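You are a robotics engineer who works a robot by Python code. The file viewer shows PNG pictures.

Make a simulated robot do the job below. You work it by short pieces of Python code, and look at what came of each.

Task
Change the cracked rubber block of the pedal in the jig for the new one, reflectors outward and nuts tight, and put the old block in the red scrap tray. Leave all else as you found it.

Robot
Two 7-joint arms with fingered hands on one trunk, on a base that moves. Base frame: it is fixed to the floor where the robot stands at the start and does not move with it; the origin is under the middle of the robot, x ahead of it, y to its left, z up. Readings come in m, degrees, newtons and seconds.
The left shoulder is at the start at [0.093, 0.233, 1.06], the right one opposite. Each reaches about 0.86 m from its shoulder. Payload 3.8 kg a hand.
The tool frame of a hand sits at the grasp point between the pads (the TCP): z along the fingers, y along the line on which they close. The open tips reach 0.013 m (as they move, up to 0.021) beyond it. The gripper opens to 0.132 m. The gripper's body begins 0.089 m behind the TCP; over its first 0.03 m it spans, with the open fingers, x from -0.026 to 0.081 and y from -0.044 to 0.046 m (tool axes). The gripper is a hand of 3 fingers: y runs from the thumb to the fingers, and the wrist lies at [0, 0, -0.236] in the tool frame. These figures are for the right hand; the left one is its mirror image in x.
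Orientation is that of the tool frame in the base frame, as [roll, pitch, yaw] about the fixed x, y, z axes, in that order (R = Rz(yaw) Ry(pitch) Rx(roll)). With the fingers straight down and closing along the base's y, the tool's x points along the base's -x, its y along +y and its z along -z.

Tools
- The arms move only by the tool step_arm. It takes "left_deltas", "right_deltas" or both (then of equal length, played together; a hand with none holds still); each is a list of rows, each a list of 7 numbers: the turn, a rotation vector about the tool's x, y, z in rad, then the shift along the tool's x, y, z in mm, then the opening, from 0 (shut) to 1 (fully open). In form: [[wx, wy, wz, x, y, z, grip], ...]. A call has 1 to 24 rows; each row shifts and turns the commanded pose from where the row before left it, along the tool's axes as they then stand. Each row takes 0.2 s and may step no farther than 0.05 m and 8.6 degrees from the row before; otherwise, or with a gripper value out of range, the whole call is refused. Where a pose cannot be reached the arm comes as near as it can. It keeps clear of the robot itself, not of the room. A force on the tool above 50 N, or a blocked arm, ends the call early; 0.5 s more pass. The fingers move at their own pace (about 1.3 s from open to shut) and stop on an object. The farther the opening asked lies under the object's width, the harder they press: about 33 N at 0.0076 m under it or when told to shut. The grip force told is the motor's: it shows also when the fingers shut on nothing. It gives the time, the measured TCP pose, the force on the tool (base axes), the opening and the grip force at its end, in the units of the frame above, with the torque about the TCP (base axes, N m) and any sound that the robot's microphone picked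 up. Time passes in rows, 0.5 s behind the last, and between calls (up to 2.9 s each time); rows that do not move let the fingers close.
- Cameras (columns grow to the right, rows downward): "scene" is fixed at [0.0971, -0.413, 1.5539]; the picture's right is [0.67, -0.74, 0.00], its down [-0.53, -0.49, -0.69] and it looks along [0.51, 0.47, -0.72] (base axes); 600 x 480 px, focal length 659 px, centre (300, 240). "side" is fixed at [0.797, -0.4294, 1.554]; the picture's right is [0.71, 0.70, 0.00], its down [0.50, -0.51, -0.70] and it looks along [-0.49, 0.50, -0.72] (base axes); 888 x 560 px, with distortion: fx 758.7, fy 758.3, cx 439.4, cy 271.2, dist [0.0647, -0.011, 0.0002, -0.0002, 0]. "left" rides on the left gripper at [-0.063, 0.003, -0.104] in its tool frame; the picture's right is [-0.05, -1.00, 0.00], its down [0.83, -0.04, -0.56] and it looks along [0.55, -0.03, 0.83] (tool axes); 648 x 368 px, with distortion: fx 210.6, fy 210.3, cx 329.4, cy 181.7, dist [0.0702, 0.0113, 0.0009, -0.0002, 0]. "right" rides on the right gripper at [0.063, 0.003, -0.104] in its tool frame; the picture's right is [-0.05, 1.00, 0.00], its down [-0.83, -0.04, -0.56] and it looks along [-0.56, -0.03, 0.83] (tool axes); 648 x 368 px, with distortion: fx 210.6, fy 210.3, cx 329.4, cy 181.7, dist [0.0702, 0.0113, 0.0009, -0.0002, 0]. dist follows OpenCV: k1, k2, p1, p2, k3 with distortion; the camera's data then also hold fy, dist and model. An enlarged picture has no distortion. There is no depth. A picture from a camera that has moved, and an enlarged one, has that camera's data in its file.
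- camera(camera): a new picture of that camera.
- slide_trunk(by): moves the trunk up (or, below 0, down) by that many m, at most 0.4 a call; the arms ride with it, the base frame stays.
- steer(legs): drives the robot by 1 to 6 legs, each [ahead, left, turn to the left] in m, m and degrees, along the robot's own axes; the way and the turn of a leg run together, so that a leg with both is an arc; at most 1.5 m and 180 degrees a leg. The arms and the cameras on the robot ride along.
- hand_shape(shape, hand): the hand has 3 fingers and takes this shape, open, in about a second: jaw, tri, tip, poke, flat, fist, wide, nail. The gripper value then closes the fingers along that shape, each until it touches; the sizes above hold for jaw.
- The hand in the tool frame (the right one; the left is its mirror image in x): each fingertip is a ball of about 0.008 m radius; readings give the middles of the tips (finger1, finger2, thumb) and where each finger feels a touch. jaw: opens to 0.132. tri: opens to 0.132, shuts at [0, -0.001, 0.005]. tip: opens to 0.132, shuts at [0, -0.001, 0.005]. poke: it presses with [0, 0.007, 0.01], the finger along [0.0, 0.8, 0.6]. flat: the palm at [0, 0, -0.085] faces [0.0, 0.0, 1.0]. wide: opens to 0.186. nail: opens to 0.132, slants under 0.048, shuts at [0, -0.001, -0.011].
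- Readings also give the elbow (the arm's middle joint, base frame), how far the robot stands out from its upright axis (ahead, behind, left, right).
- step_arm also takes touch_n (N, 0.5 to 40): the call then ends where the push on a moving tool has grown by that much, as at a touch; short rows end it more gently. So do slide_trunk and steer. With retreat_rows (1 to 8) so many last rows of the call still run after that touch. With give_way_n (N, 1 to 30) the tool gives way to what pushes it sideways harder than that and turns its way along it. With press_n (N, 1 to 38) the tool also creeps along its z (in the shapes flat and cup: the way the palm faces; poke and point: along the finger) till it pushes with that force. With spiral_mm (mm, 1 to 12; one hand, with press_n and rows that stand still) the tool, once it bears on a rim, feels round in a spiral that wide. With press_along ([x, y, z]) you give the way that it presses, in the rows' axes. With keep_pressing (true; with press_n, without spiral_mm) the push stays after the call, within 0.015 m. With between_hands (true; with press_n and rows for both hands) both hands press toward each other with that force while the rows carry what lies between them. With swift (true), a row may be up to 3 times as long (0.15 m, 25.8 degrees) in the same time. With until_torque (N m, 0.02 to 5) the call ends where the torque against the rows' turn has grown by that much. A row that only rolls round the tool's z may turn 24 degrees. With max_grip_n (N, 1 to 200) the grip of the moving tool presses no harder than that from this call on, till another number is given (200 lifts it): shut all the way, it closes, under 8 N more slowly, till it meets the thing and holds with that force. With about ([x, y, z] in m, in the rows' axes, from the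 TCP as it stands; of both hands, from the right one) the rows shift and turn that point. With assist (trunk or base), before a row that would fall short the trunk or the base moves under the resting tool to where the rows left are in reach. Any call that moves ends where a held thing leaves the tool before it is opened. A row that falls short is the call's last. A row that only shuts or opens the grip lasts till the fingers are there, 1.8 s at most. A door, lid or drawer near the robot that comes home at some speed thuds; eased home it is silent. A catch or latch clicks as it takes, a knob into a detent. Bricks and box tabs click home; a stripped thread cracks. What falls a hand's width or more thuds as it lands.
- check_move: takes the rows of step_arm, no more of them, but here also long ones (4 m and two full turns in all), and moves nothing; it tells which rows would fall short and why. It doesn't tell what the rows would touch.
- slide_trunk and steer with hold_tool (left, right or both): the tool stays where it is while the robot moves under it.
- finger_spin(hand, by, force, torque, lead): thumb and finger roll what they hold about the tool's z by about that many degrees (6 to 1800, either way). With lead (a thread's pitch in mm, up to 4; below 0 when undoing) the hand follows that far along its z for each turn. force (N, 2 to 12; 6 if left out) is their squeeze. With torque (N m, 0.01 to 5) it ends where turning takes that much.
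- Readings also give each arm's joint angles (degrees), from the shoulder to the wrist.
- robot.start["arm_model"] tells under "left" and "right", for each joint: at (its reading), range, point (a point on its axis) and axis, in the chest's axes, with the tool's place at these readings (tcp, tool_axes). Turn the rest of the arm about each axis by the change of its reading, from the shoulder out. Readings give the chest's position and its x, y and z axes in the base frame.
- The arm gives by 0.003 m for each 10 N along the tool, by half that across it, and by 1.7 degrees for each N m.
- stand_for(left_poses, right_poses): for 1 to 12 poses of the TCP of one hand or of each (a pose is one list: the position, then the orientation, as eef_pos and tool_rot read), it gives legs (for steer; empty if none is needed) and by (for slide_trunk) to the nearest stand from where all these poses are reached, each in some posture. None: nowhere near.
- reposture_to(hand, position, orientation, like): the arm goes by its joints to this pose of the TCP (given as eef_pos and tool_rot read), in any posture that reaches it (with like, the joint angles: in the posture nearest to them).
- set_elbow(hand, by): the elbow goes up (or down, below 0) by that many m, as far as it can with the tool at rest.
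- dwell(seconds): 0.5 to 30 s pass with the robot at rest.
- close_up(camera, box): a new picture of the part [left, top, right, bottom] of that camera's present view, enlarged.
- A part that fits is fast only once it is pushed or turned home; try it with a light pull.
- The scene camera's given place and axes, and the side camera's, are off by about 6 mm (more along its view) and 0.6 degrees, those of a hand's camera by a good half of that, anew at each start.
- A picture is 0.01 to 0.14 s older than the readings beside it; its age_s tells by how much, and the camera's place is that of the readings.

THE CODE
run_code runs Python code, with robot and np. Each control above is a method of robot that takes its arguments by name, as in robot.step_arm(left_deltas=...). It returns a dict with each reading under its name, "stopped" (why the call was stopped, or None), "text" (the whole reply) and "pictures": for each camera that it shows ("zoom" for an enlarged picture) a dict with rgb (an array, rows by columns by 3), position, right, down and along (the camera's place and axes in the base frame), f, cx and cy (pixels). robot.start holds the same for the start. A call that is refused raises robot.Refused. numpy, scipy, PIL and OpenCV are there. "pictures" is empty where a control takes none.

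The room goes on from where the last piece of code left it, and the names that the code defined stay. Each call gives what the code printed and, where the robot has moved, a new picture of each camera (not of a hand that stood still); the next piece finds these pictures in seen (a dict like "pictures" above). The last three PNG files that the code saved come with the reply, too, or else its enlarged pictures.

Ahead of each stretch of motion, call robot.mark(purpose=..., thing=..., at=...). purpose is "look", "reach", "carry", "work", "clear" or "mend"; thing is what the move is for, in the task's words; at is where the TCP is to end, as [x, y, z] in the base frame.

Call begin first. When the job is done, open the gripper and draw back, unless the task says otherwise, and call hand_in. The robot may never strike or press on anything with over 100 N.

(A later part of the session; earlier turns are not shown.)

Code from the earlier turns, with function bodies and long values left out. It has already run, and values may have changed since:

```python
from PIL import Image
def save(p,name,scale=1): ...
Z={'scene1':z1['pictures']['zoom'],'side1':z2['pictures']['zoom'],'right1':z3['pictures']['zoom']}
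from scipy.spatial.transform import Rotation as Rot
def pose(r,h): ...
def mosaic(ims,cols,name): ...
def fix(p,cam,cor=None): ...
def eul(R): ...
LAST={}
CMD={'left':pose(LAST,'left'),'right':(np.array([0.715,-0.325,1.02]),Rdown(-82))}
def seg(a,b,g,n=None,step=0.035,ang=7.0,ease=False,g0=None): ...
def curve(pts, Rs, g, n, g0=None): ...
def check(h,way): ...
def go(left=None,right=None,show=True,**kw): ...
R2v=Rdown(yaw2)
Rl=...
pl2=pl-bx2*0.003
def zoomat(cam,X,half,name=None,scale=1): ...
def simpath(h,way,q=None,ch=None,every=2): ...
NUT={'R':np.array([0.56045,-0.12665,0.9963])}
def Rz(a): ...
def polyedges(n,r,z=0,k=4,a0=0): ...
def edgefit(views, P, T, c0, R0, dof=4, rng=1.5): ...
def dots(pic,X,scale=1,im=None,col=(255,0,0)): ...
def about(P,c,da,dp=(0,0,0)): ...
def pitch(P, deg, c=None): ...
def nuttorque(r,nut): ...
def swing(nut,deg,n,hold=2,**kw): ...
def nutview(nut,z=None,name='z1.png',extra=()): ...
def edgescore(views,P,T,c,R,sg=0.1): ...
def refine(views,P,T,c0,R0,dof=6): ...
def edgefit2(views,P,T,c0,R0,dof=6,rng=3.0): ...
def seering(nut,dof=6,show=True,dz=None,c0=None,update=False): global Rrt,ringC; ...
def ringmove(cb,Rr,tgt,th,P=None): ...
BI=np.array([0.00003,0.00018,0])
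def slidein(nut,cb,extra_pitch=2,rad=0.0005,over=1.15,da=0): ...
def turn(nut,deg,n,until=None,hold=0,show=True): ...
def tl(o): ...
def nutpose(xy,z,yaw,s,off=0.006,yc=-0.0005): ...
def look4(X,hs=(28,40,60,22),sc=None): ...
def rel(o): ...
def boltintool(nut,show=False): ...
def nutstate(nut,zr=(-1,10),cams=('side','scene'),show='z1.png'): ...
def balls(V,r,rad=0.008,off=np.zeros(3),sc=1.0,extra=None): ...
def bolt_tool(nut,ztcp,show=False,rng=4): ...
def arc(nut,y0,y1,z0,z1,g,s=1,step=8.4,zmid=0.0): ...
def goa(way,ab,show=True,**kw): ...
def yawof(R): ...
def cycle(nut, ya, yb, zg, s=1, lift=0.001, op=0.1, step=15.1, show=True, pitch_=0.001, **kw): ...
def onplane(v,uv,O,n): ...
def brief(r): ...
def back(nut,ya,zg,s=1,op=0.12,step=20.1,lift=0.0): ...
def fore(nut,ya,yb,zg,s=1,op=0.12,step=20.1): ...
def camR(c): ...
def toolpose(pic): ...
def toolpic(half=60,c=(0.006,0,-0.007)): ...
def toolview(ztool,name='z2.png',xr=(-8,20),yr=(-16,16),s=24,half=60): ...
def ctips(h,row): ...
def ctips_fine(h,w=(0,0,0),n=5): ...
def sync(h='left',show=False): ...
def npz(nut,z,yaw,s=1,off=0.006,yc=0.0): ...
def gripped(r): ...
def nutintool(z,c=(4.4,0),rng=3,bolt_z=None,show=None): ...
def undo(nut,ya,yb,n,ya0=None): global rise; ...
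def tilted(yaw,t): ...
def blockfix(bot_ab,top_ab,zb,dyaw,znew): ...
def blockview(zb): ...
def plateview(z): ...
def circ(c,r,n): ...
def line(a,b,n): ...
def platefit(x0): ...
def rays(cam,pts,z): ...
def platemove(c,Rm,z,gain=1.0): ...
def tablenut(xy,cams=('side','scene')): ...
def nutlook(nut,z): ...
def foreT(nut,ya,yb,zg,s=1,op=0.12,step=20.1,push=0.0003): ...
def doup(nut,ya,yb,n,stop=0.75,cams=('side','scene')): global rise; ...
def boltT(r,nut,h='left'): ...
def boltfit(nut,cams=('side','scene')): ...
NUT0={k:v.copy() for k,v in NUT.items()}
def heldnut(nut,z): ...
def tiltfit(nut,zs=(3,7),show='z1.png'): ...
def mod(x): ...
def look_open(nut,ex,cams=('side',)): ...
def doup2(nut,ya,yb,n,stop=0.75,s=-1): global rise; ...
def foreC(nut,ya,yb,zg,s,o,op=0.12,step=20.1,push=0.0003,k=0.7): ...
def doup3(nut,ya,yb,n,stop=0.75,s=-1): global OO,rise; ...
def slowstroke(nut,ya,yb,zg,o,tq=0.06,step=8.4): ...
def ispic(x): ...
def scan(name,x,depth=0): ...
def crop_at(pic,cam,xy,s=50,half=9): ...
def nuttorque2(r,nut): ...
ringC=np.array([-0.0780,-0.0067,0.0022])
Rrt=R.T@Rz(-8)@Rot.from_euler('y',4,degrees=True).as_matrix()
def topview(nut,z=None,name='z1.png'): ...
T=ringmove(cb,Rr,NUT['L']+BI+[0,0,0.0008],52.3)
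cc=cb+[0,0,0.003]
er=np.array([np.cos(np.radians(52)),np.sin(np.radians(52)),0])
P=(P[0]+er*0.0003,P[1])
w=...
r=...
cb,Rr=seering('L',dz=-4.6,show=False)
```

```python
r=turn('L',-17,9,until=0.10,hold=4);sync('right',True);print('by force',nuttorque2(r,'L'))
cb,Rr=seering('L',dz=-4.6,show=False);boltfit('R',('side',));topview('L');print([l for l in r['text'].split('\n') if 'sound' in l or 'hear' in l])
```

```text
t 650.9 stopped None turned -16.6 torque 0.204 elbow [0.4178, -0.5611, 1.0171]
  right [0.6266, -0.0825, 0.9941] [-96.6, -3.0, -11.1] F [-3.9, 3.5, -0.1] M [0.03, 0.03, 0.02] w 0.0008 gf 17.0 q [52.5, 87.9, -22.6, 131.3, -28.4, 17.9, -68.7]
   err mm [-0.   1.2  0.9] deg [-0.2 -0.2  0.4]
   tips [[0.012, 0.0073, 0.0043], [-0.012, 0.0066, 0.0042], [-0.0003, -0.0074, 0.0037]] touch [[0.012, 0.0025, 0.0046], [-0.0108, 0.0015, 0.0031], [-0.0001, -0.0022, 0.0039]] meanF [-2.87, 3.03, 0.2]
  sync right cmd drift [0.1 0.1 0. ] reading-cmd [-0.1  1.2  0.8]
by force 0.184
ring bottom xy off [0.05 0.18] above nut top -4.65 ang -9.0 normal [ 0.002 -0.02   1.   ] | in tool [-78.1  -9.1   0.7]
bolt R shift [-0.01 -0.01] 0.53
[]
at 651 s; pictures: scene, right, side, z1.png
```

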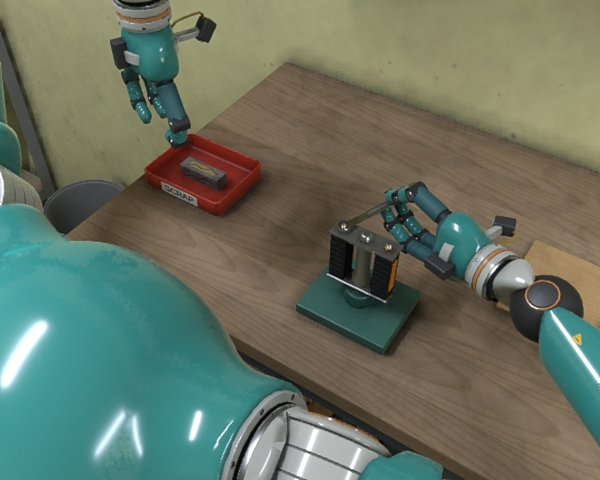

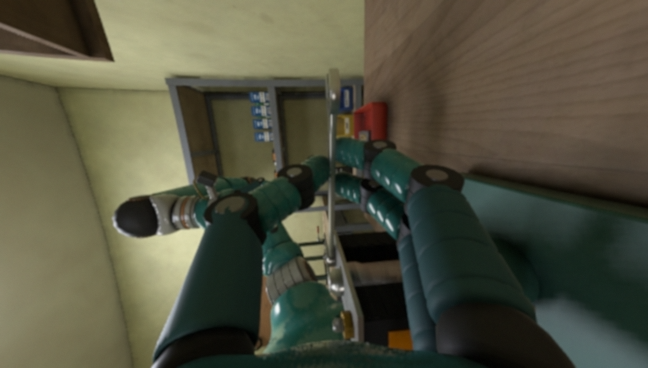

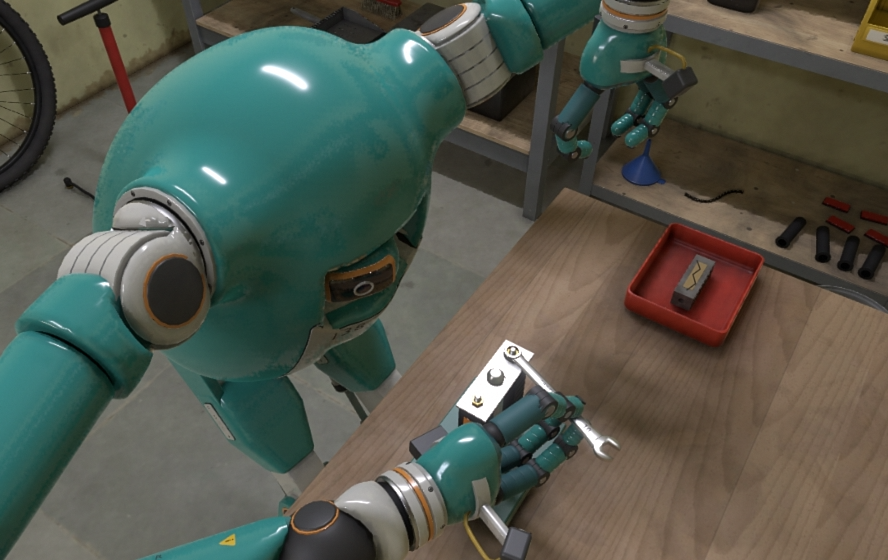

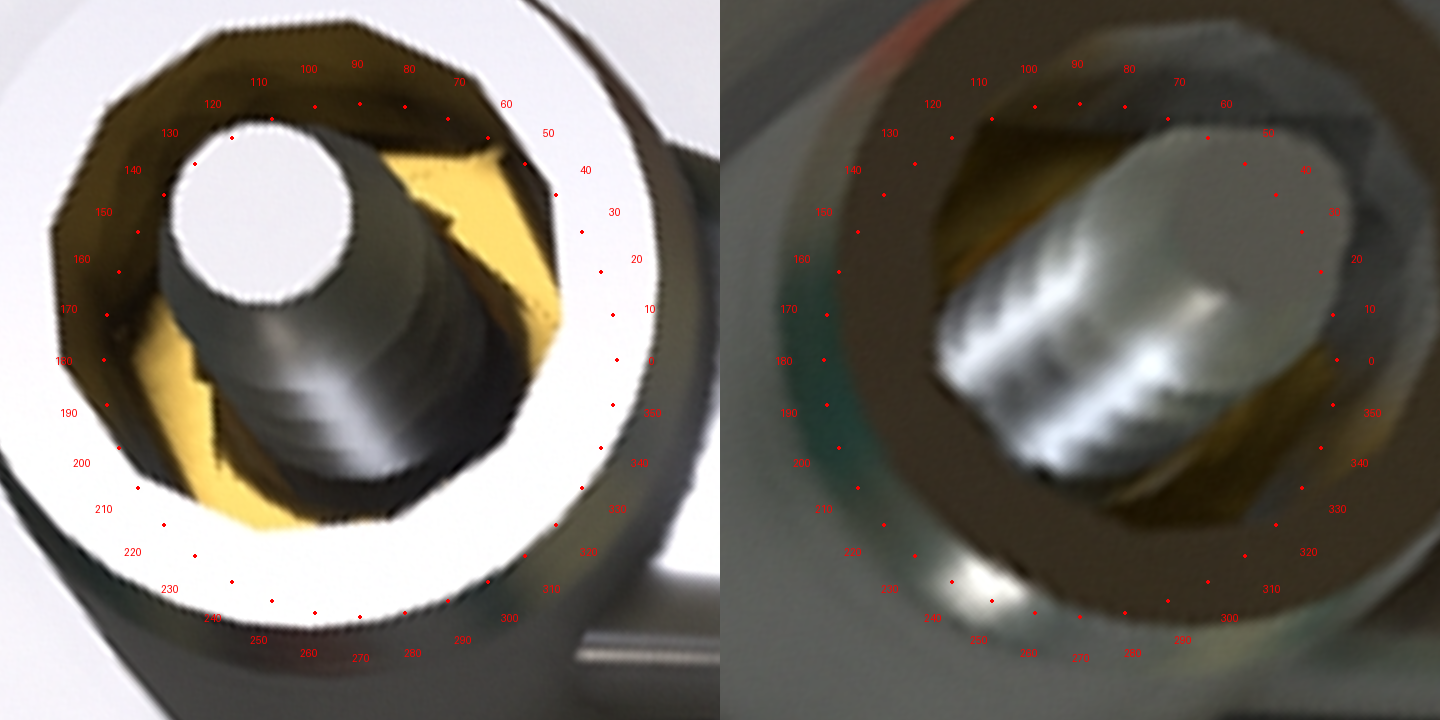

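```python
robot.mark(purpose='clear',thing='spanner off the left nut',at=[float(x) for x in about(CMD['right'],NUT['L'],6)[0]+[0,0,0.006]])
P=CMD['right'];er=np.array([np.cos(np.radians(-5)),np.sin(np.radians(-5)),0])
Pa=about(P,NUT['L'],3.0);P1=about(P,NUT['L'],6.0);P1=(P1[0]-er*0.0006,P1[1])
w=[(Pa[0]-er*0.0004,Pa[1],0),(*P1,0)]
for d,dz in ((2,0.0),(4,0.0003),(6,0.0007),(8,0.0015),(9,0.003),(9,0.005)):
    Q=pitch(P1,-d);w.append((Q[0]+[0,0,dz],Q[1],0))
r=go(right=w+[w[-1]]*2,touch_n=6);sync('right',True)
p,R=pose(LAST,'right');print(p+R@ringC)
hz=zoomat('right',NUT['L'],35);save(hz,'z2.png',1.5)
mosaic([Image.fromarray(zoomat('scene',NUT['L']+[0,0,0.005],18)['rgb']),Image.fromarray(zoomat('side',NUT['L']+[0,0,0.005],30)['rgb'])],2,'z1.png')
```

```text
t 653.1 stopped: None
  right [0.6267, -0.0757, 0.9983] [-96.4, 6.0, -5.2] F [-0.3, 1.4, -1.3] M [0.01, 0.03, 0.0] w 0.0007 gf 16.7 q [59.2, 84.4, -26.8, 125.7, -25.7, 27.3, -62.5]
   err mm [-1.  -0.2  0.1] deg [-0.1 -0.3  0.4]
   tips [[0.012, 0.0073, 0.0043], [-0.0123, 0.0074, 0.0038], [-0.0003, -0.0074, 0.0037]] touch [[0.0121, 0.0024, 0.0036], [-0.0106, 0.0012, 0.0042], [-0.0006, -0.0023, 0.0039]] meanF [0.19, 0.01, -0.49]
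  sync right cmd drift [0.  0.1 0.1] reading-cmd [-1.  -0.3 -0.1]
[ 0.5499 -0.0662  1.0114]
at 653 s; pictures: scene, right, side, z2.png, z1.png
```

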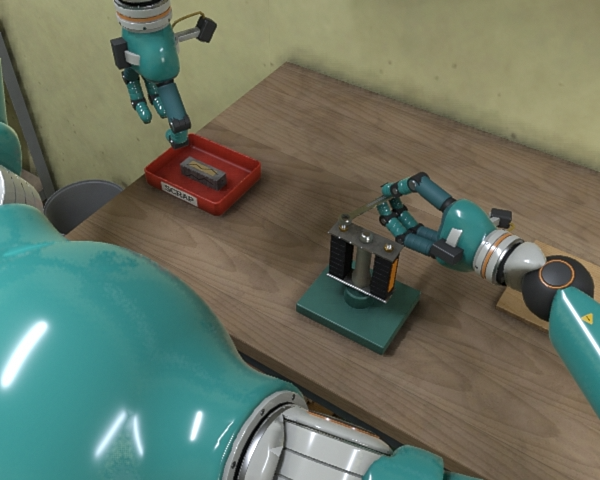

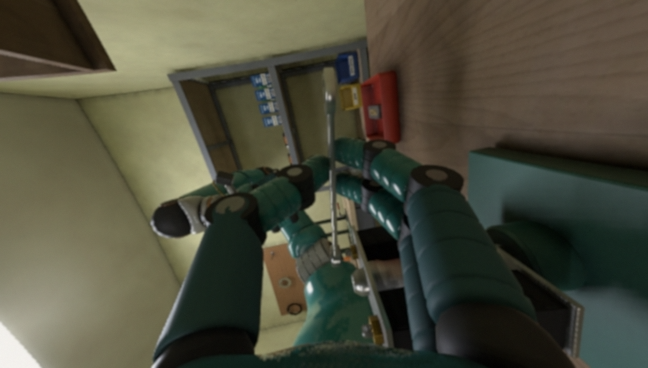

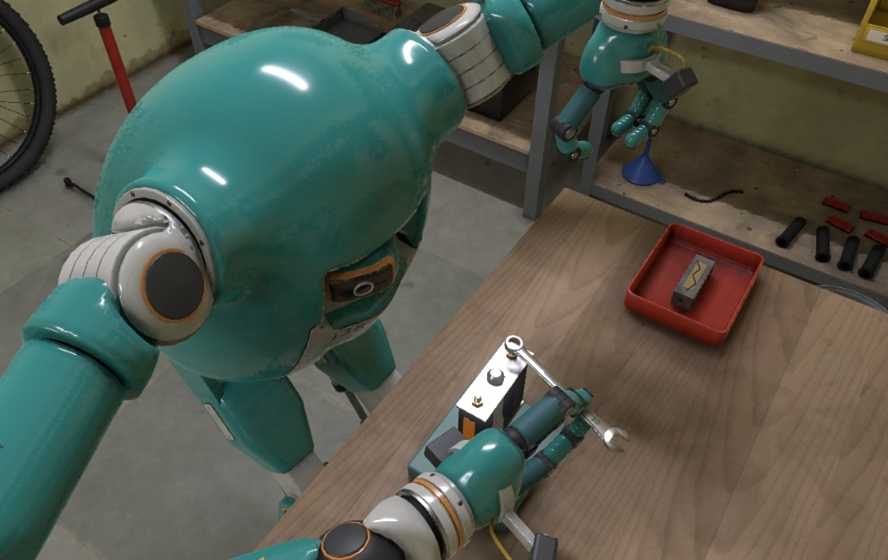

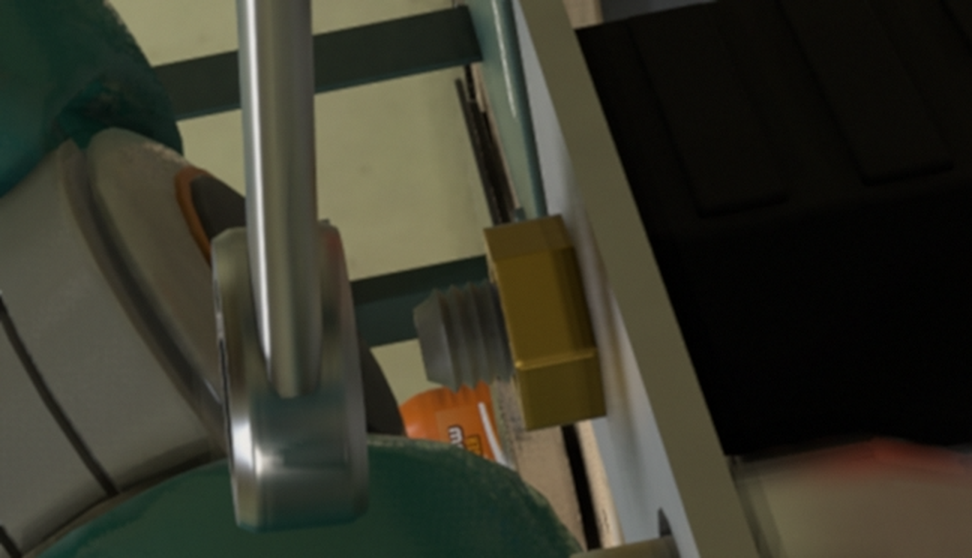

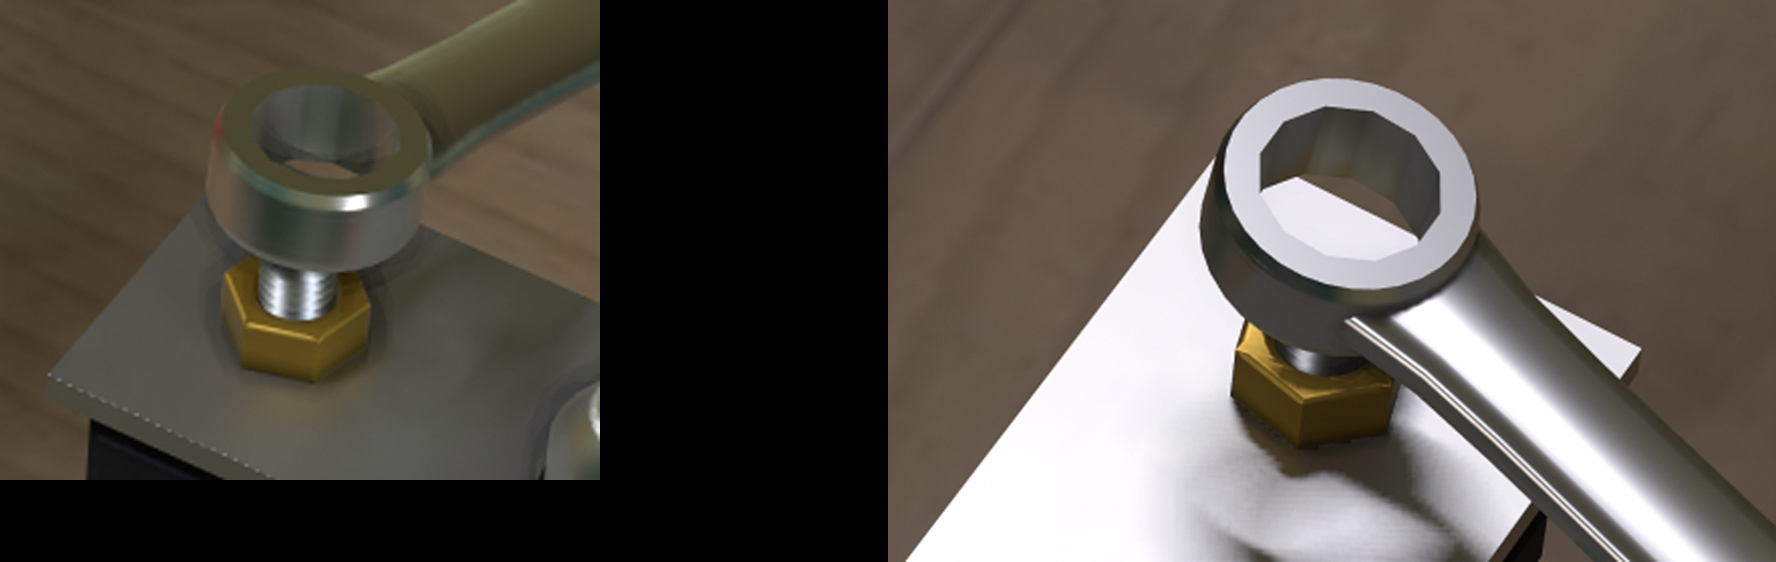

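```python
cb,Rr=seering('L',dz=8.0,update=True,show=False);print(ringC,Rrt)
print(eul(Rl))
P=CMD['right']
pre=pl2+np.array([0.0003,-0.002,0.03])
A=(P[0]+[0.012,-0.005,0.022],P[1])
w=seg(P,A,0,n=2)+curve([A[0],A[0]+[0.08,-0.04,0.05],[0.80,-0.27,1.05],[0.74,-0.33,0.98],pre],(A[1],Rl),0,17)
print(check('right',w));simpath('right',w,every=1)
```

```text
ring bottom xy off [ 0.1  -0.64] above nut top 9.05 ang -3.5 normal [ 0.124 -0.012  0.992] | in tool [-77.4  -6.5   1.7]
[-0.0774 -0.0065  0.0017] [[ 0.9994 -0.0299  0.0201]
 [ 0.0166 -0.1131 -0.9934]
 [ 0.032   0.9931 -0.1125]]
[np.float64(-149.99999999999997), np.float64(0.0), np.float64(-81.3)]
every row is in reach
right fingertips at the last pose, as now bent (base frame): [[0.728, -0.343, 0.912], [0.724, -0.32, 0.913], [0.739, -0.329, 0.92]]
0 [ 0.634 -0.078  1.009] [ 61.  85. -26. 125. -25.  28. -61.] 0.0 elbow [ 0.44 -0.55  1.01] wrist [ 0.61 -0.31  1.04]
1 [ 0.64 -0.08  1.02] [ 62.  85. -26. 123. -24.  29. -60.] 0.0 elbow [ 0.44 -0.55  1.02] wrist [ 0.62 -0.31  1.05]
2 [ 0.658 -0.092  1.031] [ 67.  90. -29. 122. -26.  28. -54.] 0.0 elbow [ 0.44 -0.55  1.04] wrist [ 0.62 -0.32  1.07]
3 [ 0.677 -0.107  1.038] [ 71.  93. -32. 121. -27.  29. -47.] 0.0 elbow [ 0.43 -0.56  1.06] wrist [ 0.63 -0.33  1.09]
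4 [ 0.693 -0.125  1.043] [ 74.  96. -34. 119. -30.  30. -41.] 0.0 elbow [ 0.42 -0.56  1.08] wrist [ 0.63 -0.34  1.11]
5 [ 0.709 -0.145  1.045] [ 77.  99. -37. 117. -34.  31. -35.] 0.0 elbow [ 0.42 -0.56  1.1 ] wrist [ 0.63 -0.36  1.12]
6 [ 0.722 -0.166  1.045] [ 80. 101. -38. 116. -38.  33. -28.] 0.0 elbow [ 0.41 -0.56  1.11] wrist [ 0.64 -0.37  1.13]
7 [ 0.733 -0.187  1.043] [ 81. 103. -40. 114. -42.  35. -23.] 0.0 elbow [ 0.4  -0.56  1.11] wrist [ 0.64 -0.38  1.14]
8 [ 0.742 -0.209  1.038] [ 82. 104. -41. 113. -46.  37. -17.] 0.0 elbow [ 0.4  -0.56  1.12] wrist [ 0.64 -0.39  1.15]
9 [ 0.748 -0.23   1.031] [ 83. 106. -41. 113. -51.  39. -11.] 0.0 elbow [ 0.39 -0.56  1.12] wrist [ 0.64 -0.4   1.16]
10 [ 0.752 -0.249  1.023] [ 83. 107. -42. 112. -55.  41.  -6.] 0.0 elbow [ 0.38 -0.56  1.13] wrist [ 0.63 -0.4   1.16]
11 [ 0.753 -0.267  1.013] [ 83. 108. -42. 113. -60.  43.  -0.] 0.0 elbow [ 0.38 -0.56  1.13] wrist [ 0.63 -0.4   1.16]
12 [ 0.753 -0.284  1.002] [ 83. 109. -43. 114. -65.  45.   6.] 0.0 elbow [ 0.37 -0.56  1.14] wrist [ 0.63 -0.41  1.16]
13 [ 0.75  -0.298  0.99 ] [ 83. 110. -43. 115. -70.  47.  12.] 0.0 elbow [ 0.37 -0.56  1.14] wrist [ 0.62 -0.4   1.16]
14 [ 0.746 -0.31   0.976] [ 82. 110. -43. 117. -75.  50.  19.] 0.0 elbow [ 0.37 -0.57  1.14] wrist [ 0.62 -0.4   1.15]
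15 [ 0.742 -0.319  0.962] [ 82. 110. -43. 118. -81.  53.  26.] 0.0 elbow [ 0.37 -0.57  1.14] wrist [ 0.61 -0.39  1.15]
16 [ 0.736 -0.326  0.948] [ 82. 109. -43. 120. -86.  57.  33.] 0.0 elbow [ 0.38 -0.56  1.13] wrist [ 0.61 -0.38  1.14]
17 [ 0.732 -0.33   0.933] [ 82. 107. -43. 122. -91.  62.  40.] 0.0 elbow [ 0.39 -0.56  1.13] wrist [ 0.61 -0.37  1.13]
18 [ 0.728 -0.331  0.919] [ 83. 103. -44. 123. -96.  68.  46.] 0.0 elbow [ 0.4  -0.56  1.12] wrist [ 0.61 -0.35  1.12]
at 653 s; pictures: scene, side, 2797_zoom.png, 2798_zoom.png
```

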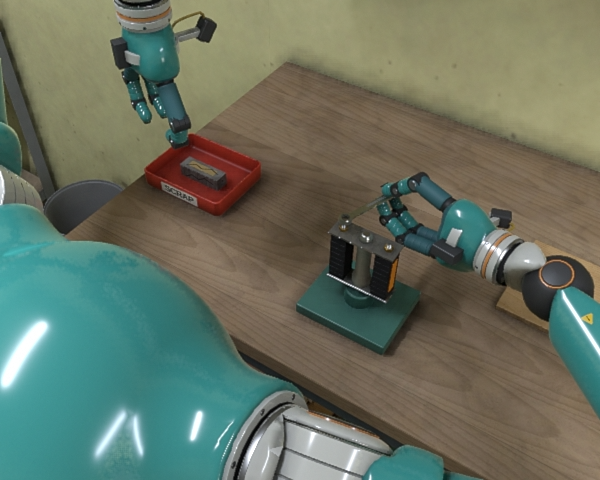

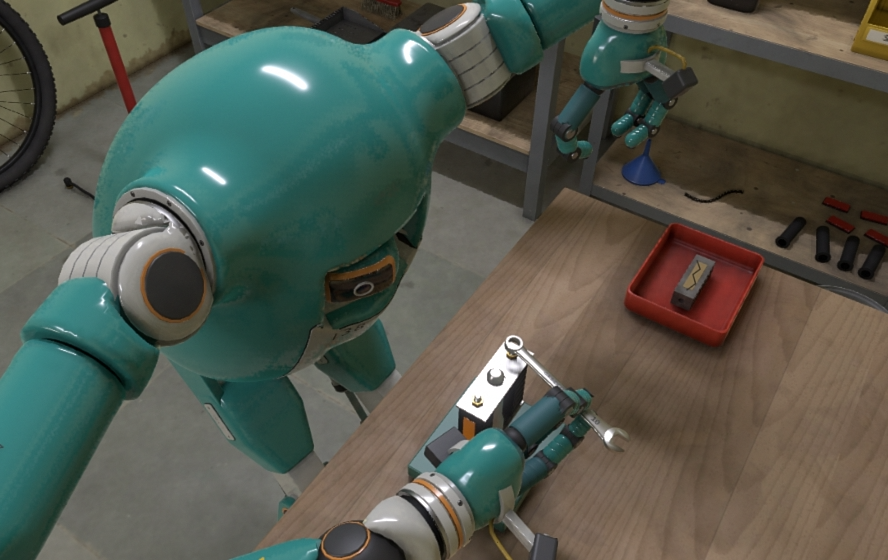

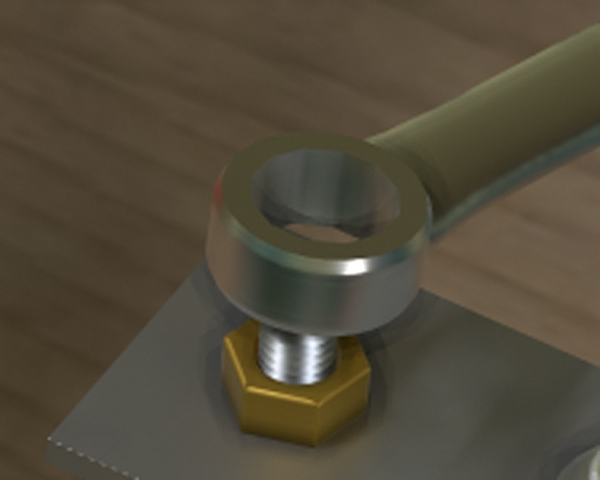

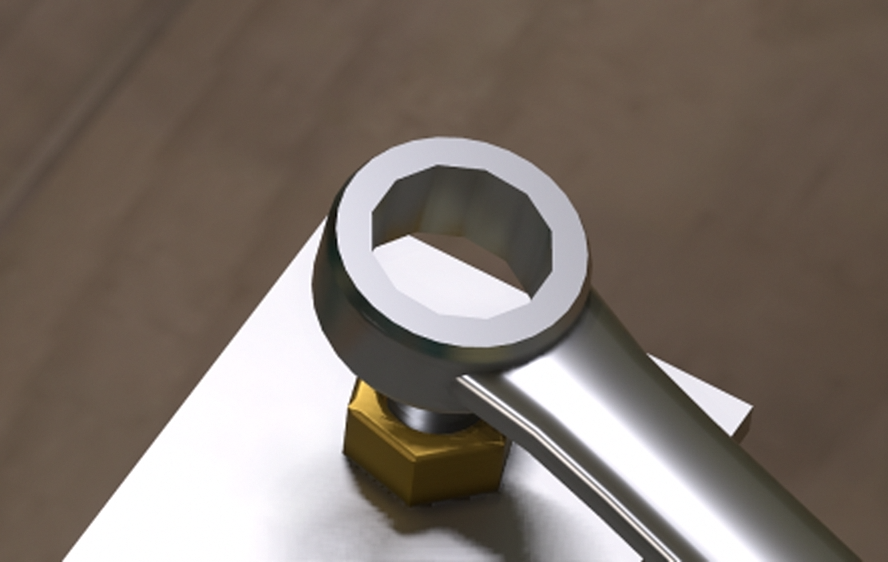

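```python
hx=Rl@np.array([0.9993,0.025,0.027]);hx/=np.linalg.norm(hx);tx=np.array([np.cos(np.radians(-81.4)),np.sin(np.radians(-81.4)),0])
ax_=np.cross(hx,tx);Rl2=Rot.from_rotvec(ax_/np.linalg.norm(ax_)*np.arcsin(np.linalg.norm(ax_))).as_matrix()@Rl;print(eul(Rl2))
robot.mark(purpose='carry',thing='spanner back to its bars',at=[float(x) for x in pre-[0,0,0.03]])
P=CMD['right'];A=(P[0]+[0.012,-0.005,0.022],P[1])
w=seg(P,A,0,n=2)+curve([A[0],A[0]+[0.08,-0.04,0.05],[0.80,-0.27,1.05],[0.74,-0.33,0.98],pre],(A[1],Rl2),0,17);w+=[w[-1]]
r=go(right=w);sync('right',True)
nowL=zoomat('side',NUT['L']+[0,0,0.002],30)
mosaic([crop_at(Z['ped_d2'],'side',NUT0['L'][:2]),crop_at(nowL,'side',NUT['L'][:2])],2,'z3.png')
X=np.array([0.722,-0.32,0.89]);Image.fromarray(zoomat('scene',X,95)['rgb']).resize((1200,960),Image.LANCZOS).save('z1.png')
save(zoomat('right',X,150),'z2.png',1.8)
```

```text
[np.float64(-150.01018304818905), np.float64(-2.056400081184448), np.float64(-80.932621802479)]
t 657.4 stopped: None
  right [0.7275, -0.3318, 0.9186] [-150.1, -2.2, -80.8] F [-0.1, -0.2, -1.0] M [-0.01, 0.02, -0.01] w 0.0004 gf 17.0 q [83.8, 102.4, -43.5, 123.4, -97.9, 70.6, 46.2]
   err mm [-0.5 -0.6 -0.1] deg [-0.2  0.1  0.1]
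   tips [[0.012, 0.0073, 0.0043], [-0.0118, 0.0073, 0.0049], [0.0003, -0.0078, 0.003]] touch [[0.0122, 0.0019, 0.0038], [-0.012, 0.0027, 0.004], [0.0004, -0.0018, 0.005]] meanF None
  sync right cmd drift [1.9 0.4 0.8] reading-cmd [-2.4 -1.  -1. ]
side vertical factor 0.622
side vertical factor 0.622
at 657 s; pictures: scene, right, side, z3.png, z1.png, z2.png
```

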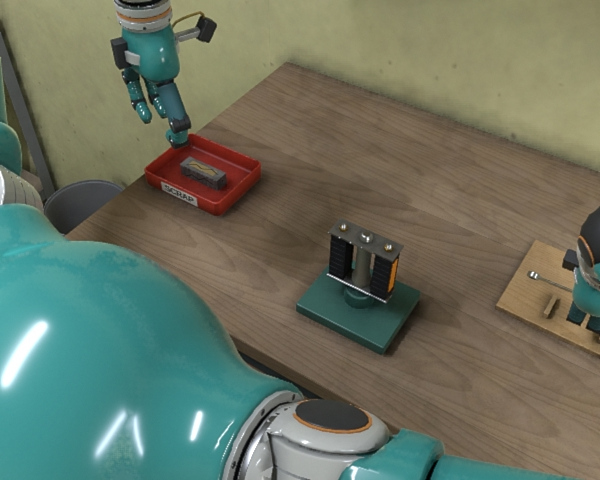

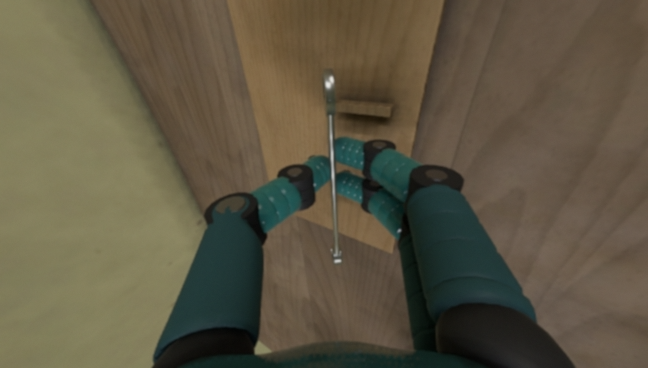

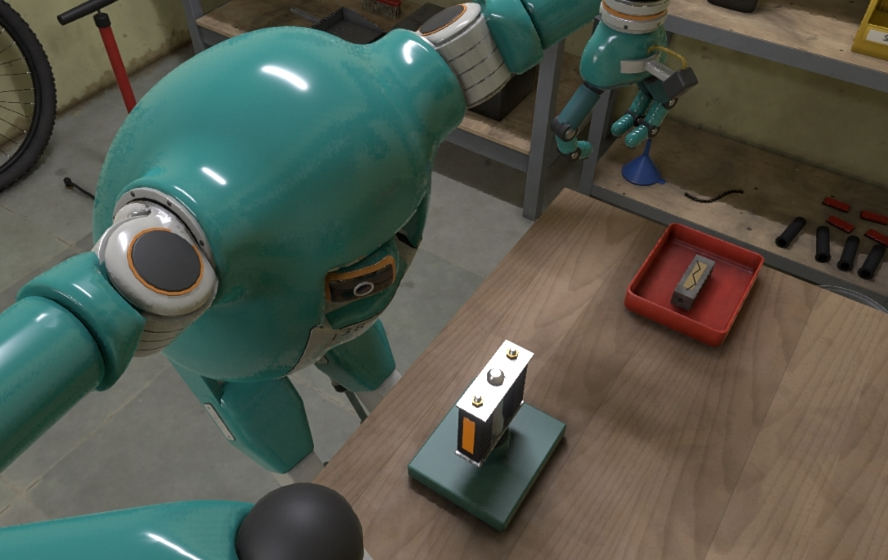

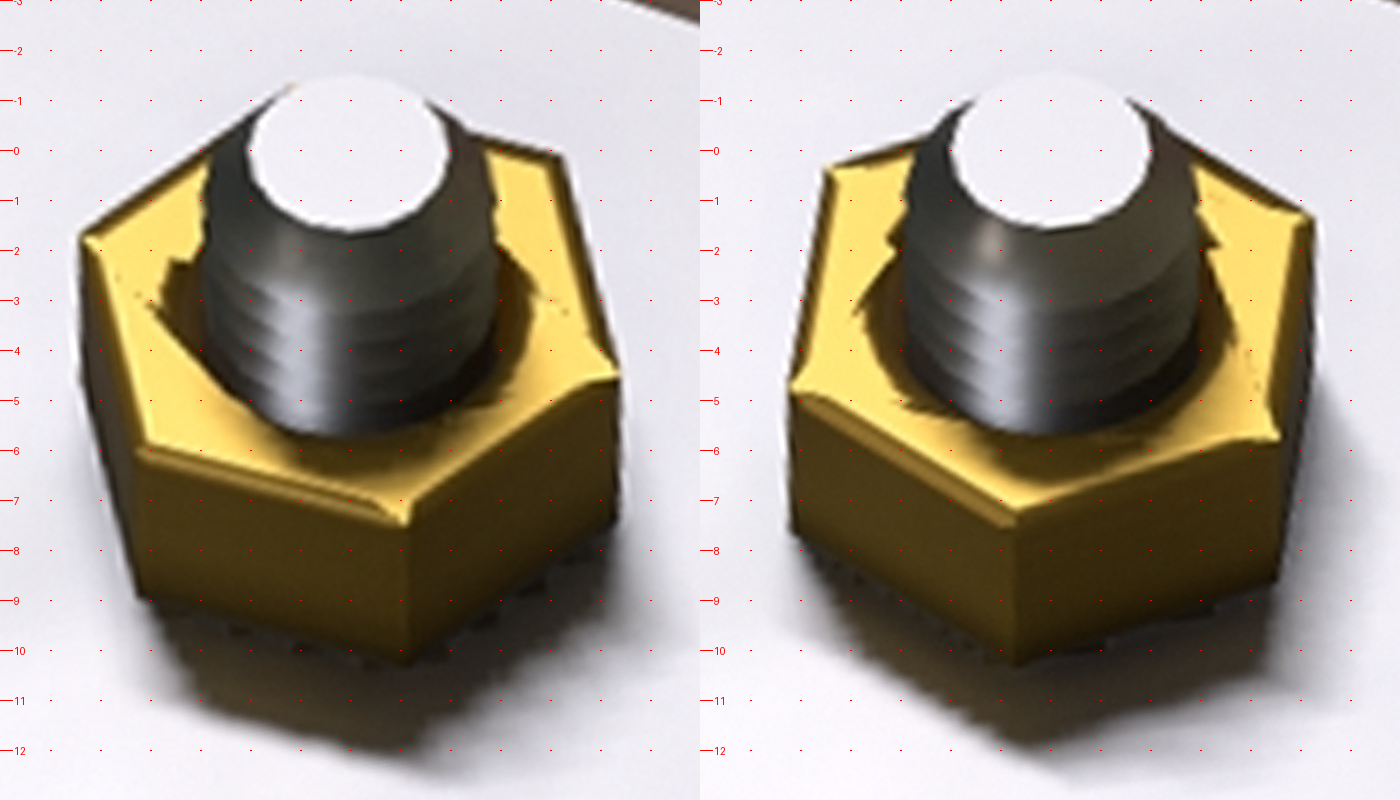

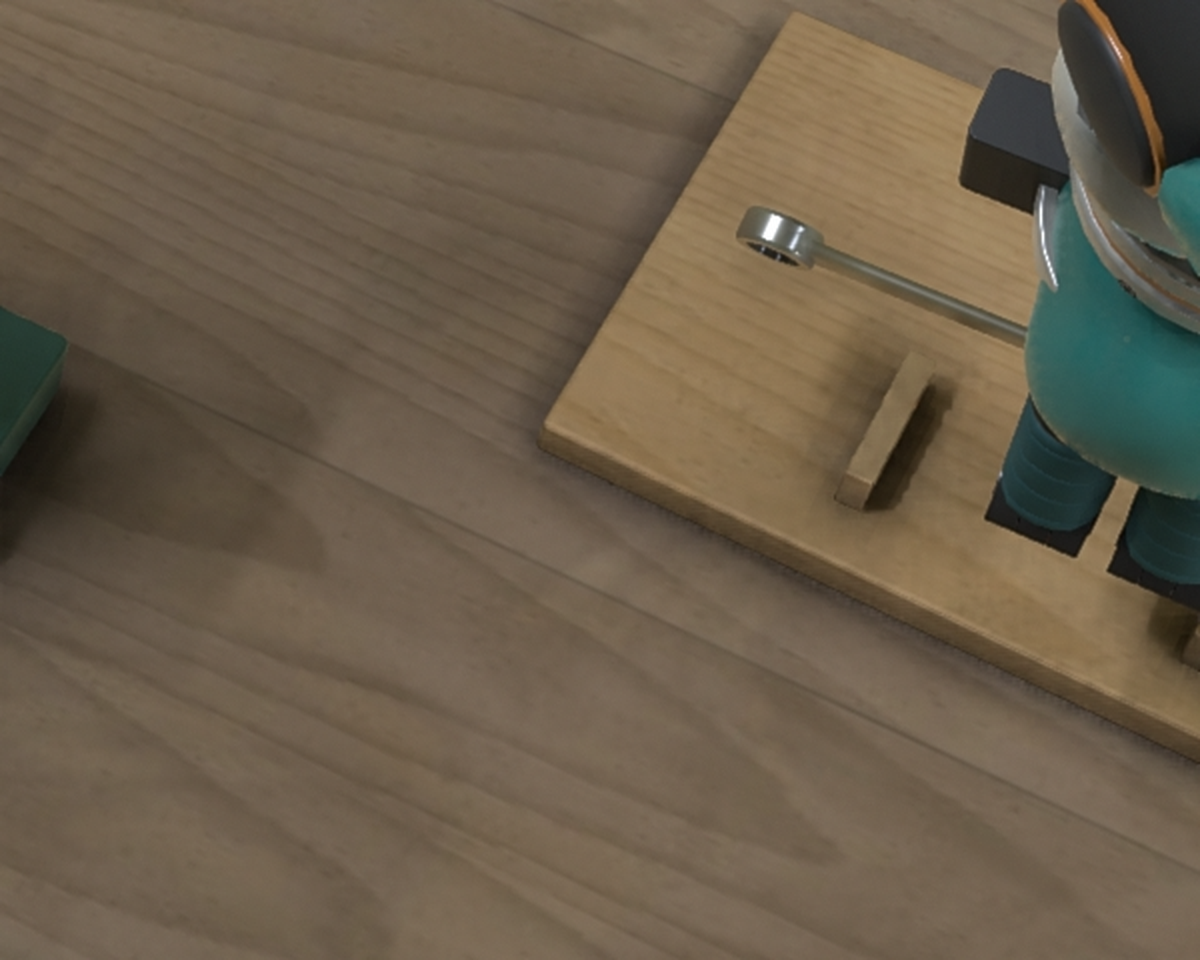

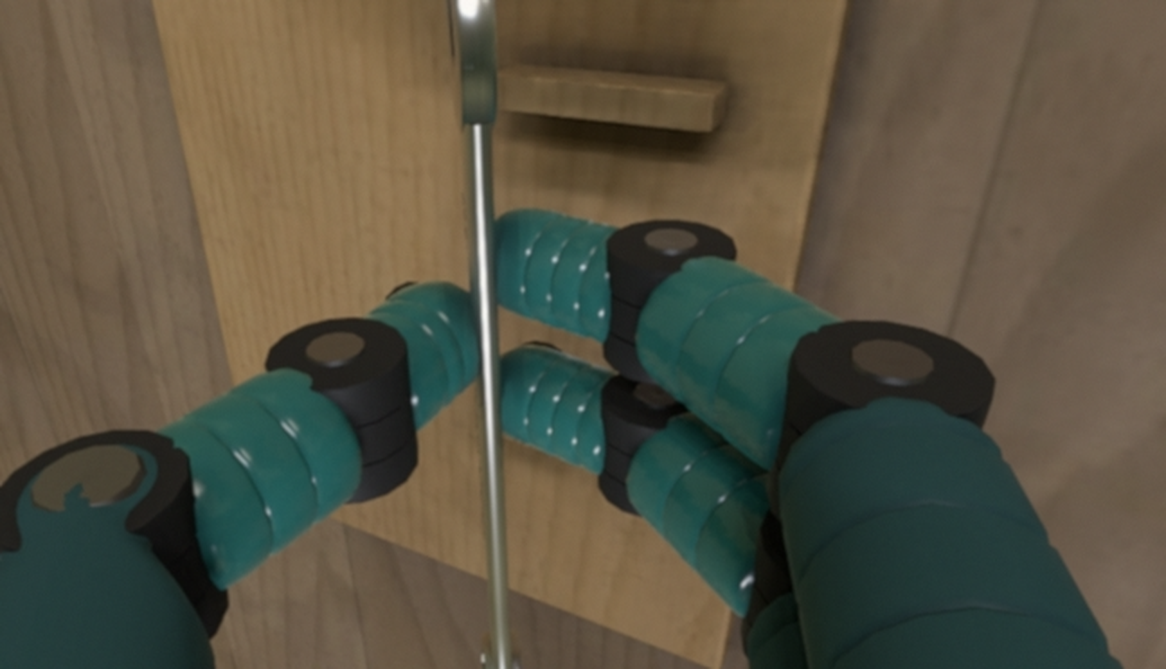

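```python
X=np.array([0.722,-0.32,0.89]);vsn=fix(zoomat('scene',X,95),'scene');vr=fix(zoomat('right',X,150),'right')
def hit(v,uv,z):
    d=np.array(v['along'])+np.array(v['right'])*(uv[0]-v['cx'])/v['f']+np.array(v['down'])*(uv[1]-v['cy'])/v['f'];o=np.array(v['position']);return o+d*(z-o[2])/d[2]
h0=np.array([0.7148,-0.2644,0]);ea=np.array([np.cos(np.radians(-81.5)),np.sin(np.radians(-81.5)),0]);eb=np.array([ea[1],-ea[0],0])
for nm,v,uv in (('bar1 far',vsn,(922/2,356/2)),('bar1 near',vsn,(858/2,480/2)),('bar2 near',vr,(720/1.8,92/1.8))):
    q=hit(v,uv,0.8795);print(nm,np.round(q,4),'a,b',round((q-h0)@ea*1000),round((q-h0)@eb*1000))
p,R=pose(LAST,'right');e=p+R@np.array([0,0,0.0085]);print('edge a,b',round((e-h0)@ea*1000),round((e-h0)@eb*1000),'ring',p+R@ringC)
for t in LAST['right_fingertips']:
    q=p+R@np.array(t);print(round((q-h0)@ea*1000),round((q-h0)@eb*1000),round(q[2]-p[2],4))
```

```text
bar1 far [ 0.743  -0.2834  0.8795] a,b 23 -25
bar1 near [ 0.7036 -0.2899  0.8795] a,b 24 15
bar2 near [ 0.714  -0.3624  0.8795] a,b 97 15
edge a,b 69 -7 ring [ 0.7215 -0.2543  0.9174]
81 1 -0.0069
57 1 -0.0083
69 -11 0.0013
at 657 s; pictures: 2815_zoom.png, 2817_zoom.png
```

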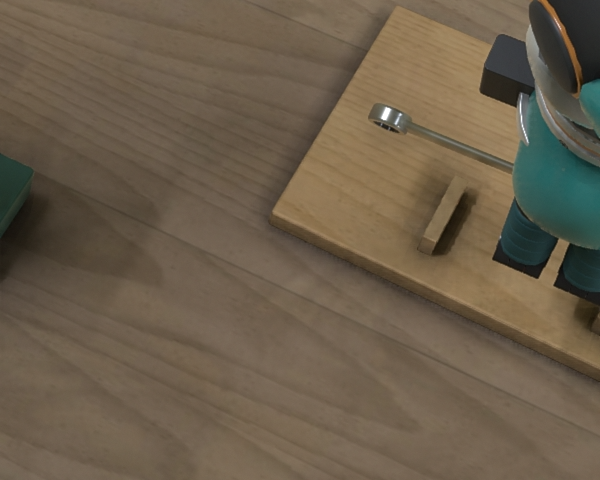

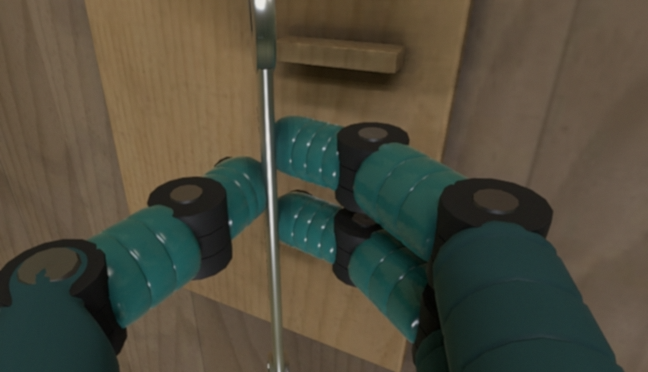

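```python
P=CMD['right'];p1=P[0]-ea*0.0015
w=[(np.array([p1[0],p1[1],z]),P[1],0) for z in (0.912,0.904,0.898,0.894,0.8915,0.890,0.8888,0.8876,0.8865)]
r=go(right=w,touch_n=2.0);sync('right',True)
X=np.array([0.722,-0.32,0.885]);Image.fromarray(zoomat('scene',X,80)['rgb']).resize((1200,960),Image.LANCZOS).save('z1.png')
save(zoomat('right',X,190),'z2.png',1.8)
```

```text
t 659.9 stopped: None
  right [0.7293, -0.3302, 0.8871] [-150.1, -2.1, -80.7] F [-0.3, -0.1, 0.4] M [0.01, -0.02, 0.02] w 0.0004 gf 17.4 q [87.9, 102.4, -52.6, 124.6, -101.7, 66.2, 48.6]
   err mm [-0.4 -0.9  0.6] deg [-0.1  0.1  0.2]
   tips [[0.012, 0.0073, 0.0043], [-0.0118, 0.0073, 0.0049], [0.0003, -0.0078, 0.003]] touch [[0.0118, 0.002, 0.0043], [-0.0113, 0.0013, 0.0035], [0.0007, -0.0017, 0.0036]] meanF None
  sync right cmd drift [ 0.2 -0.2  0.1] reading-cmd [-0.6 -0.7  0.5]
at 660 s; pictures: scene, right, side, z1.png, z2.png
```

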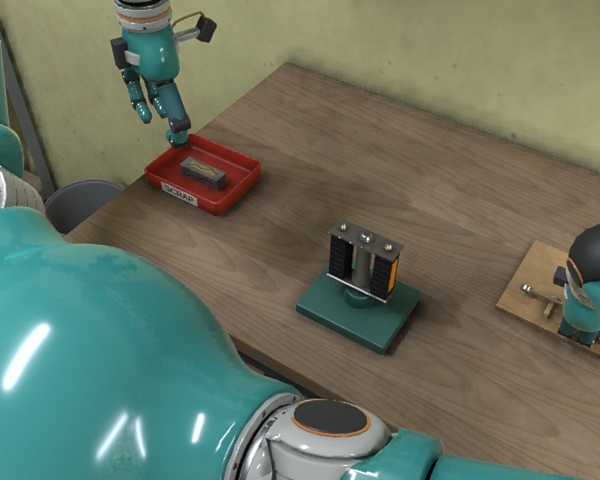

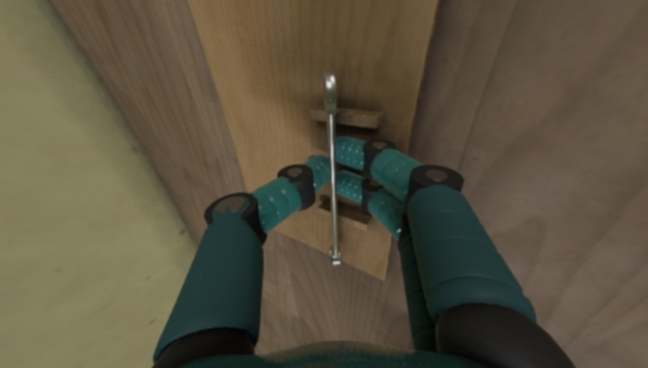

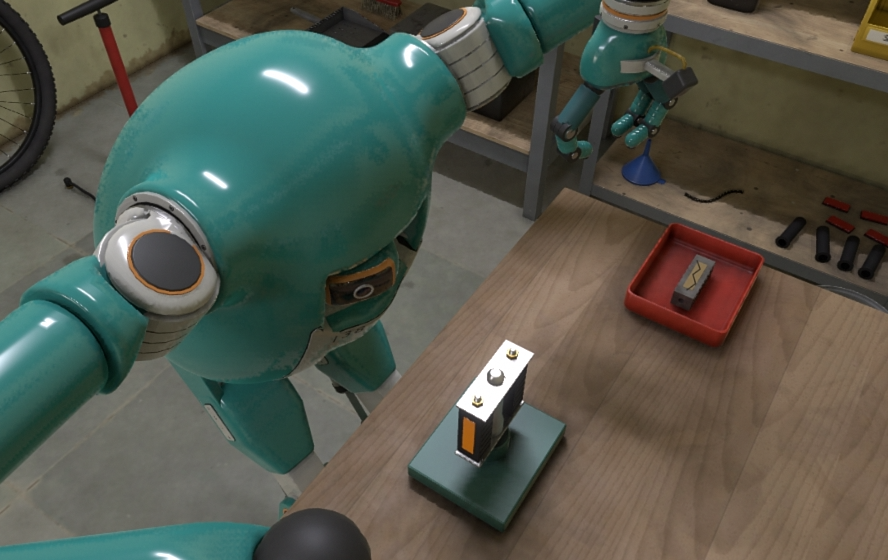

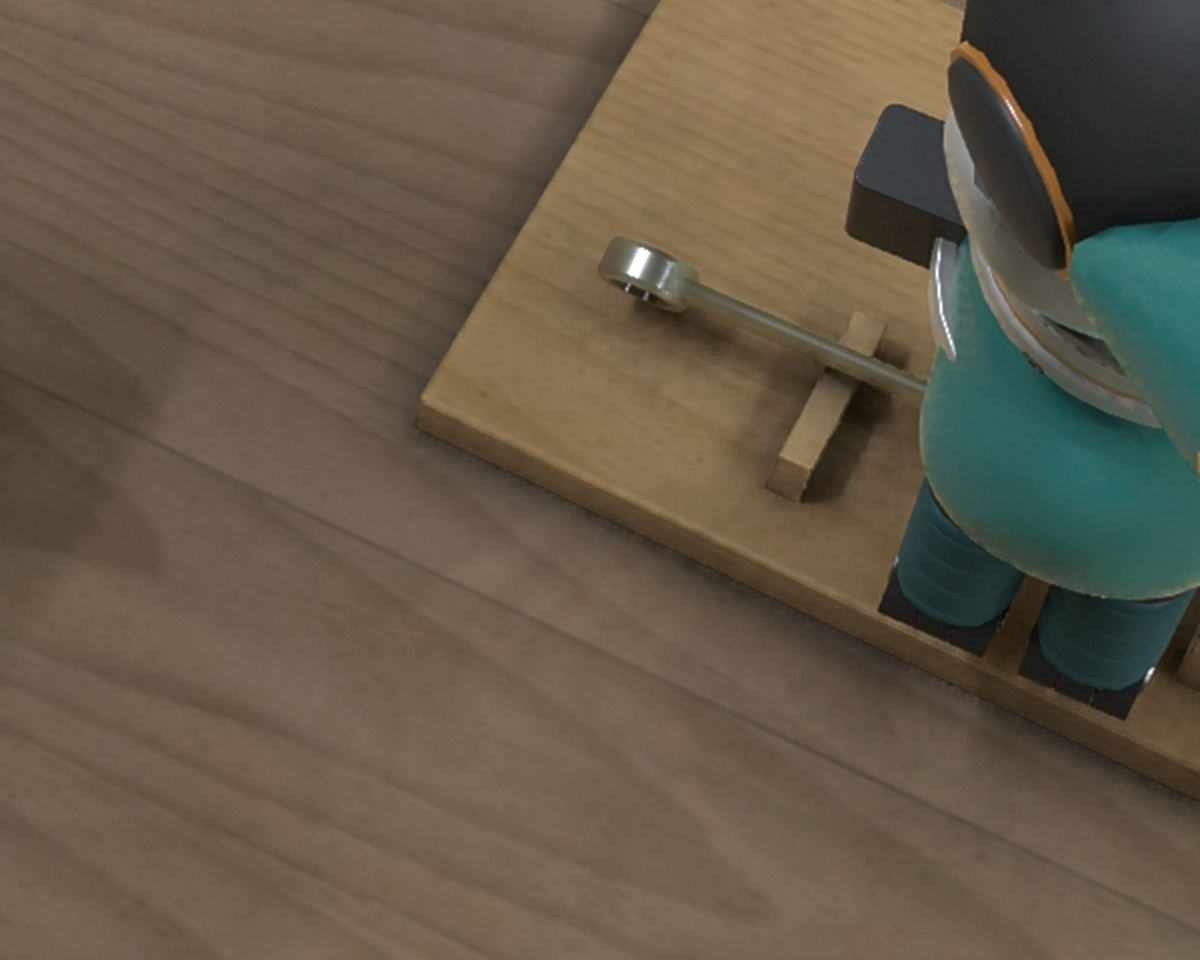

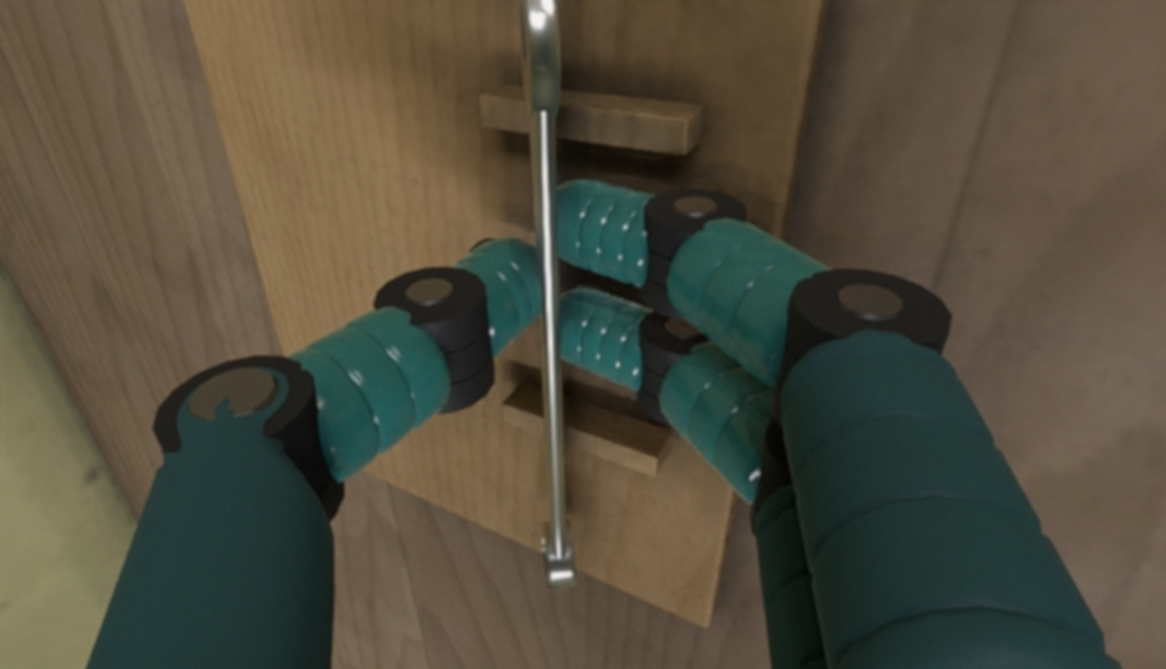

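```python
P=CMD['right'];pe=np.array([P[0][0]-0.001,P[0][1],0.905])
robot.mark(purpose='clear',thing='spanner',at=[float(x) for x in pe+[0,0,0.15]])
w=curve([P[0],P[0]+[0,0,0.004],pe],(P[1],R2v),0.19,6,g0=0.03)
r=go(right=w+[w[-1]]);sync('right',True)
X=np.array([0.722,-0.32,0.885]);Image.fromarray(zoomat('scene',X,80)['rgb']).resize((1200,960),Image.LANCZOS).save('z1.png')
save(zoomat('right',X,190),'z2.png',1.8);print([l for l in r['text'].split('\n') if 'sound' in l or 'hear' in l])
```

```text
t 661.5 stopped: None
  right [0.7285, -0.3287, 0.9057] [-180.0, -0.2, -81.0] F [0.7, 0.9, -0.6] M [0.0, -0.02, -0.05] w 0.0258 gf 0.1 q [100.7, 83.1, -53.6, 95.8, -83.1, 101.7, 34.5]
   err mm [-0.4  0.8  0.7] deg [-0.2 -0.   0.3]
   tips [[0.0121, 0.0198, 0.0059], [-0.0121, 0.021, 0.0048], [0.0006, -0.0211, 0.0042]] touch None meanF None
  sync right cmd drift [-0. -0. -0.] reading-cmd [-0.4  0.8  0.7]
[]
at 662 s; pictures: scene, right, side, z1.png, z2.png
```

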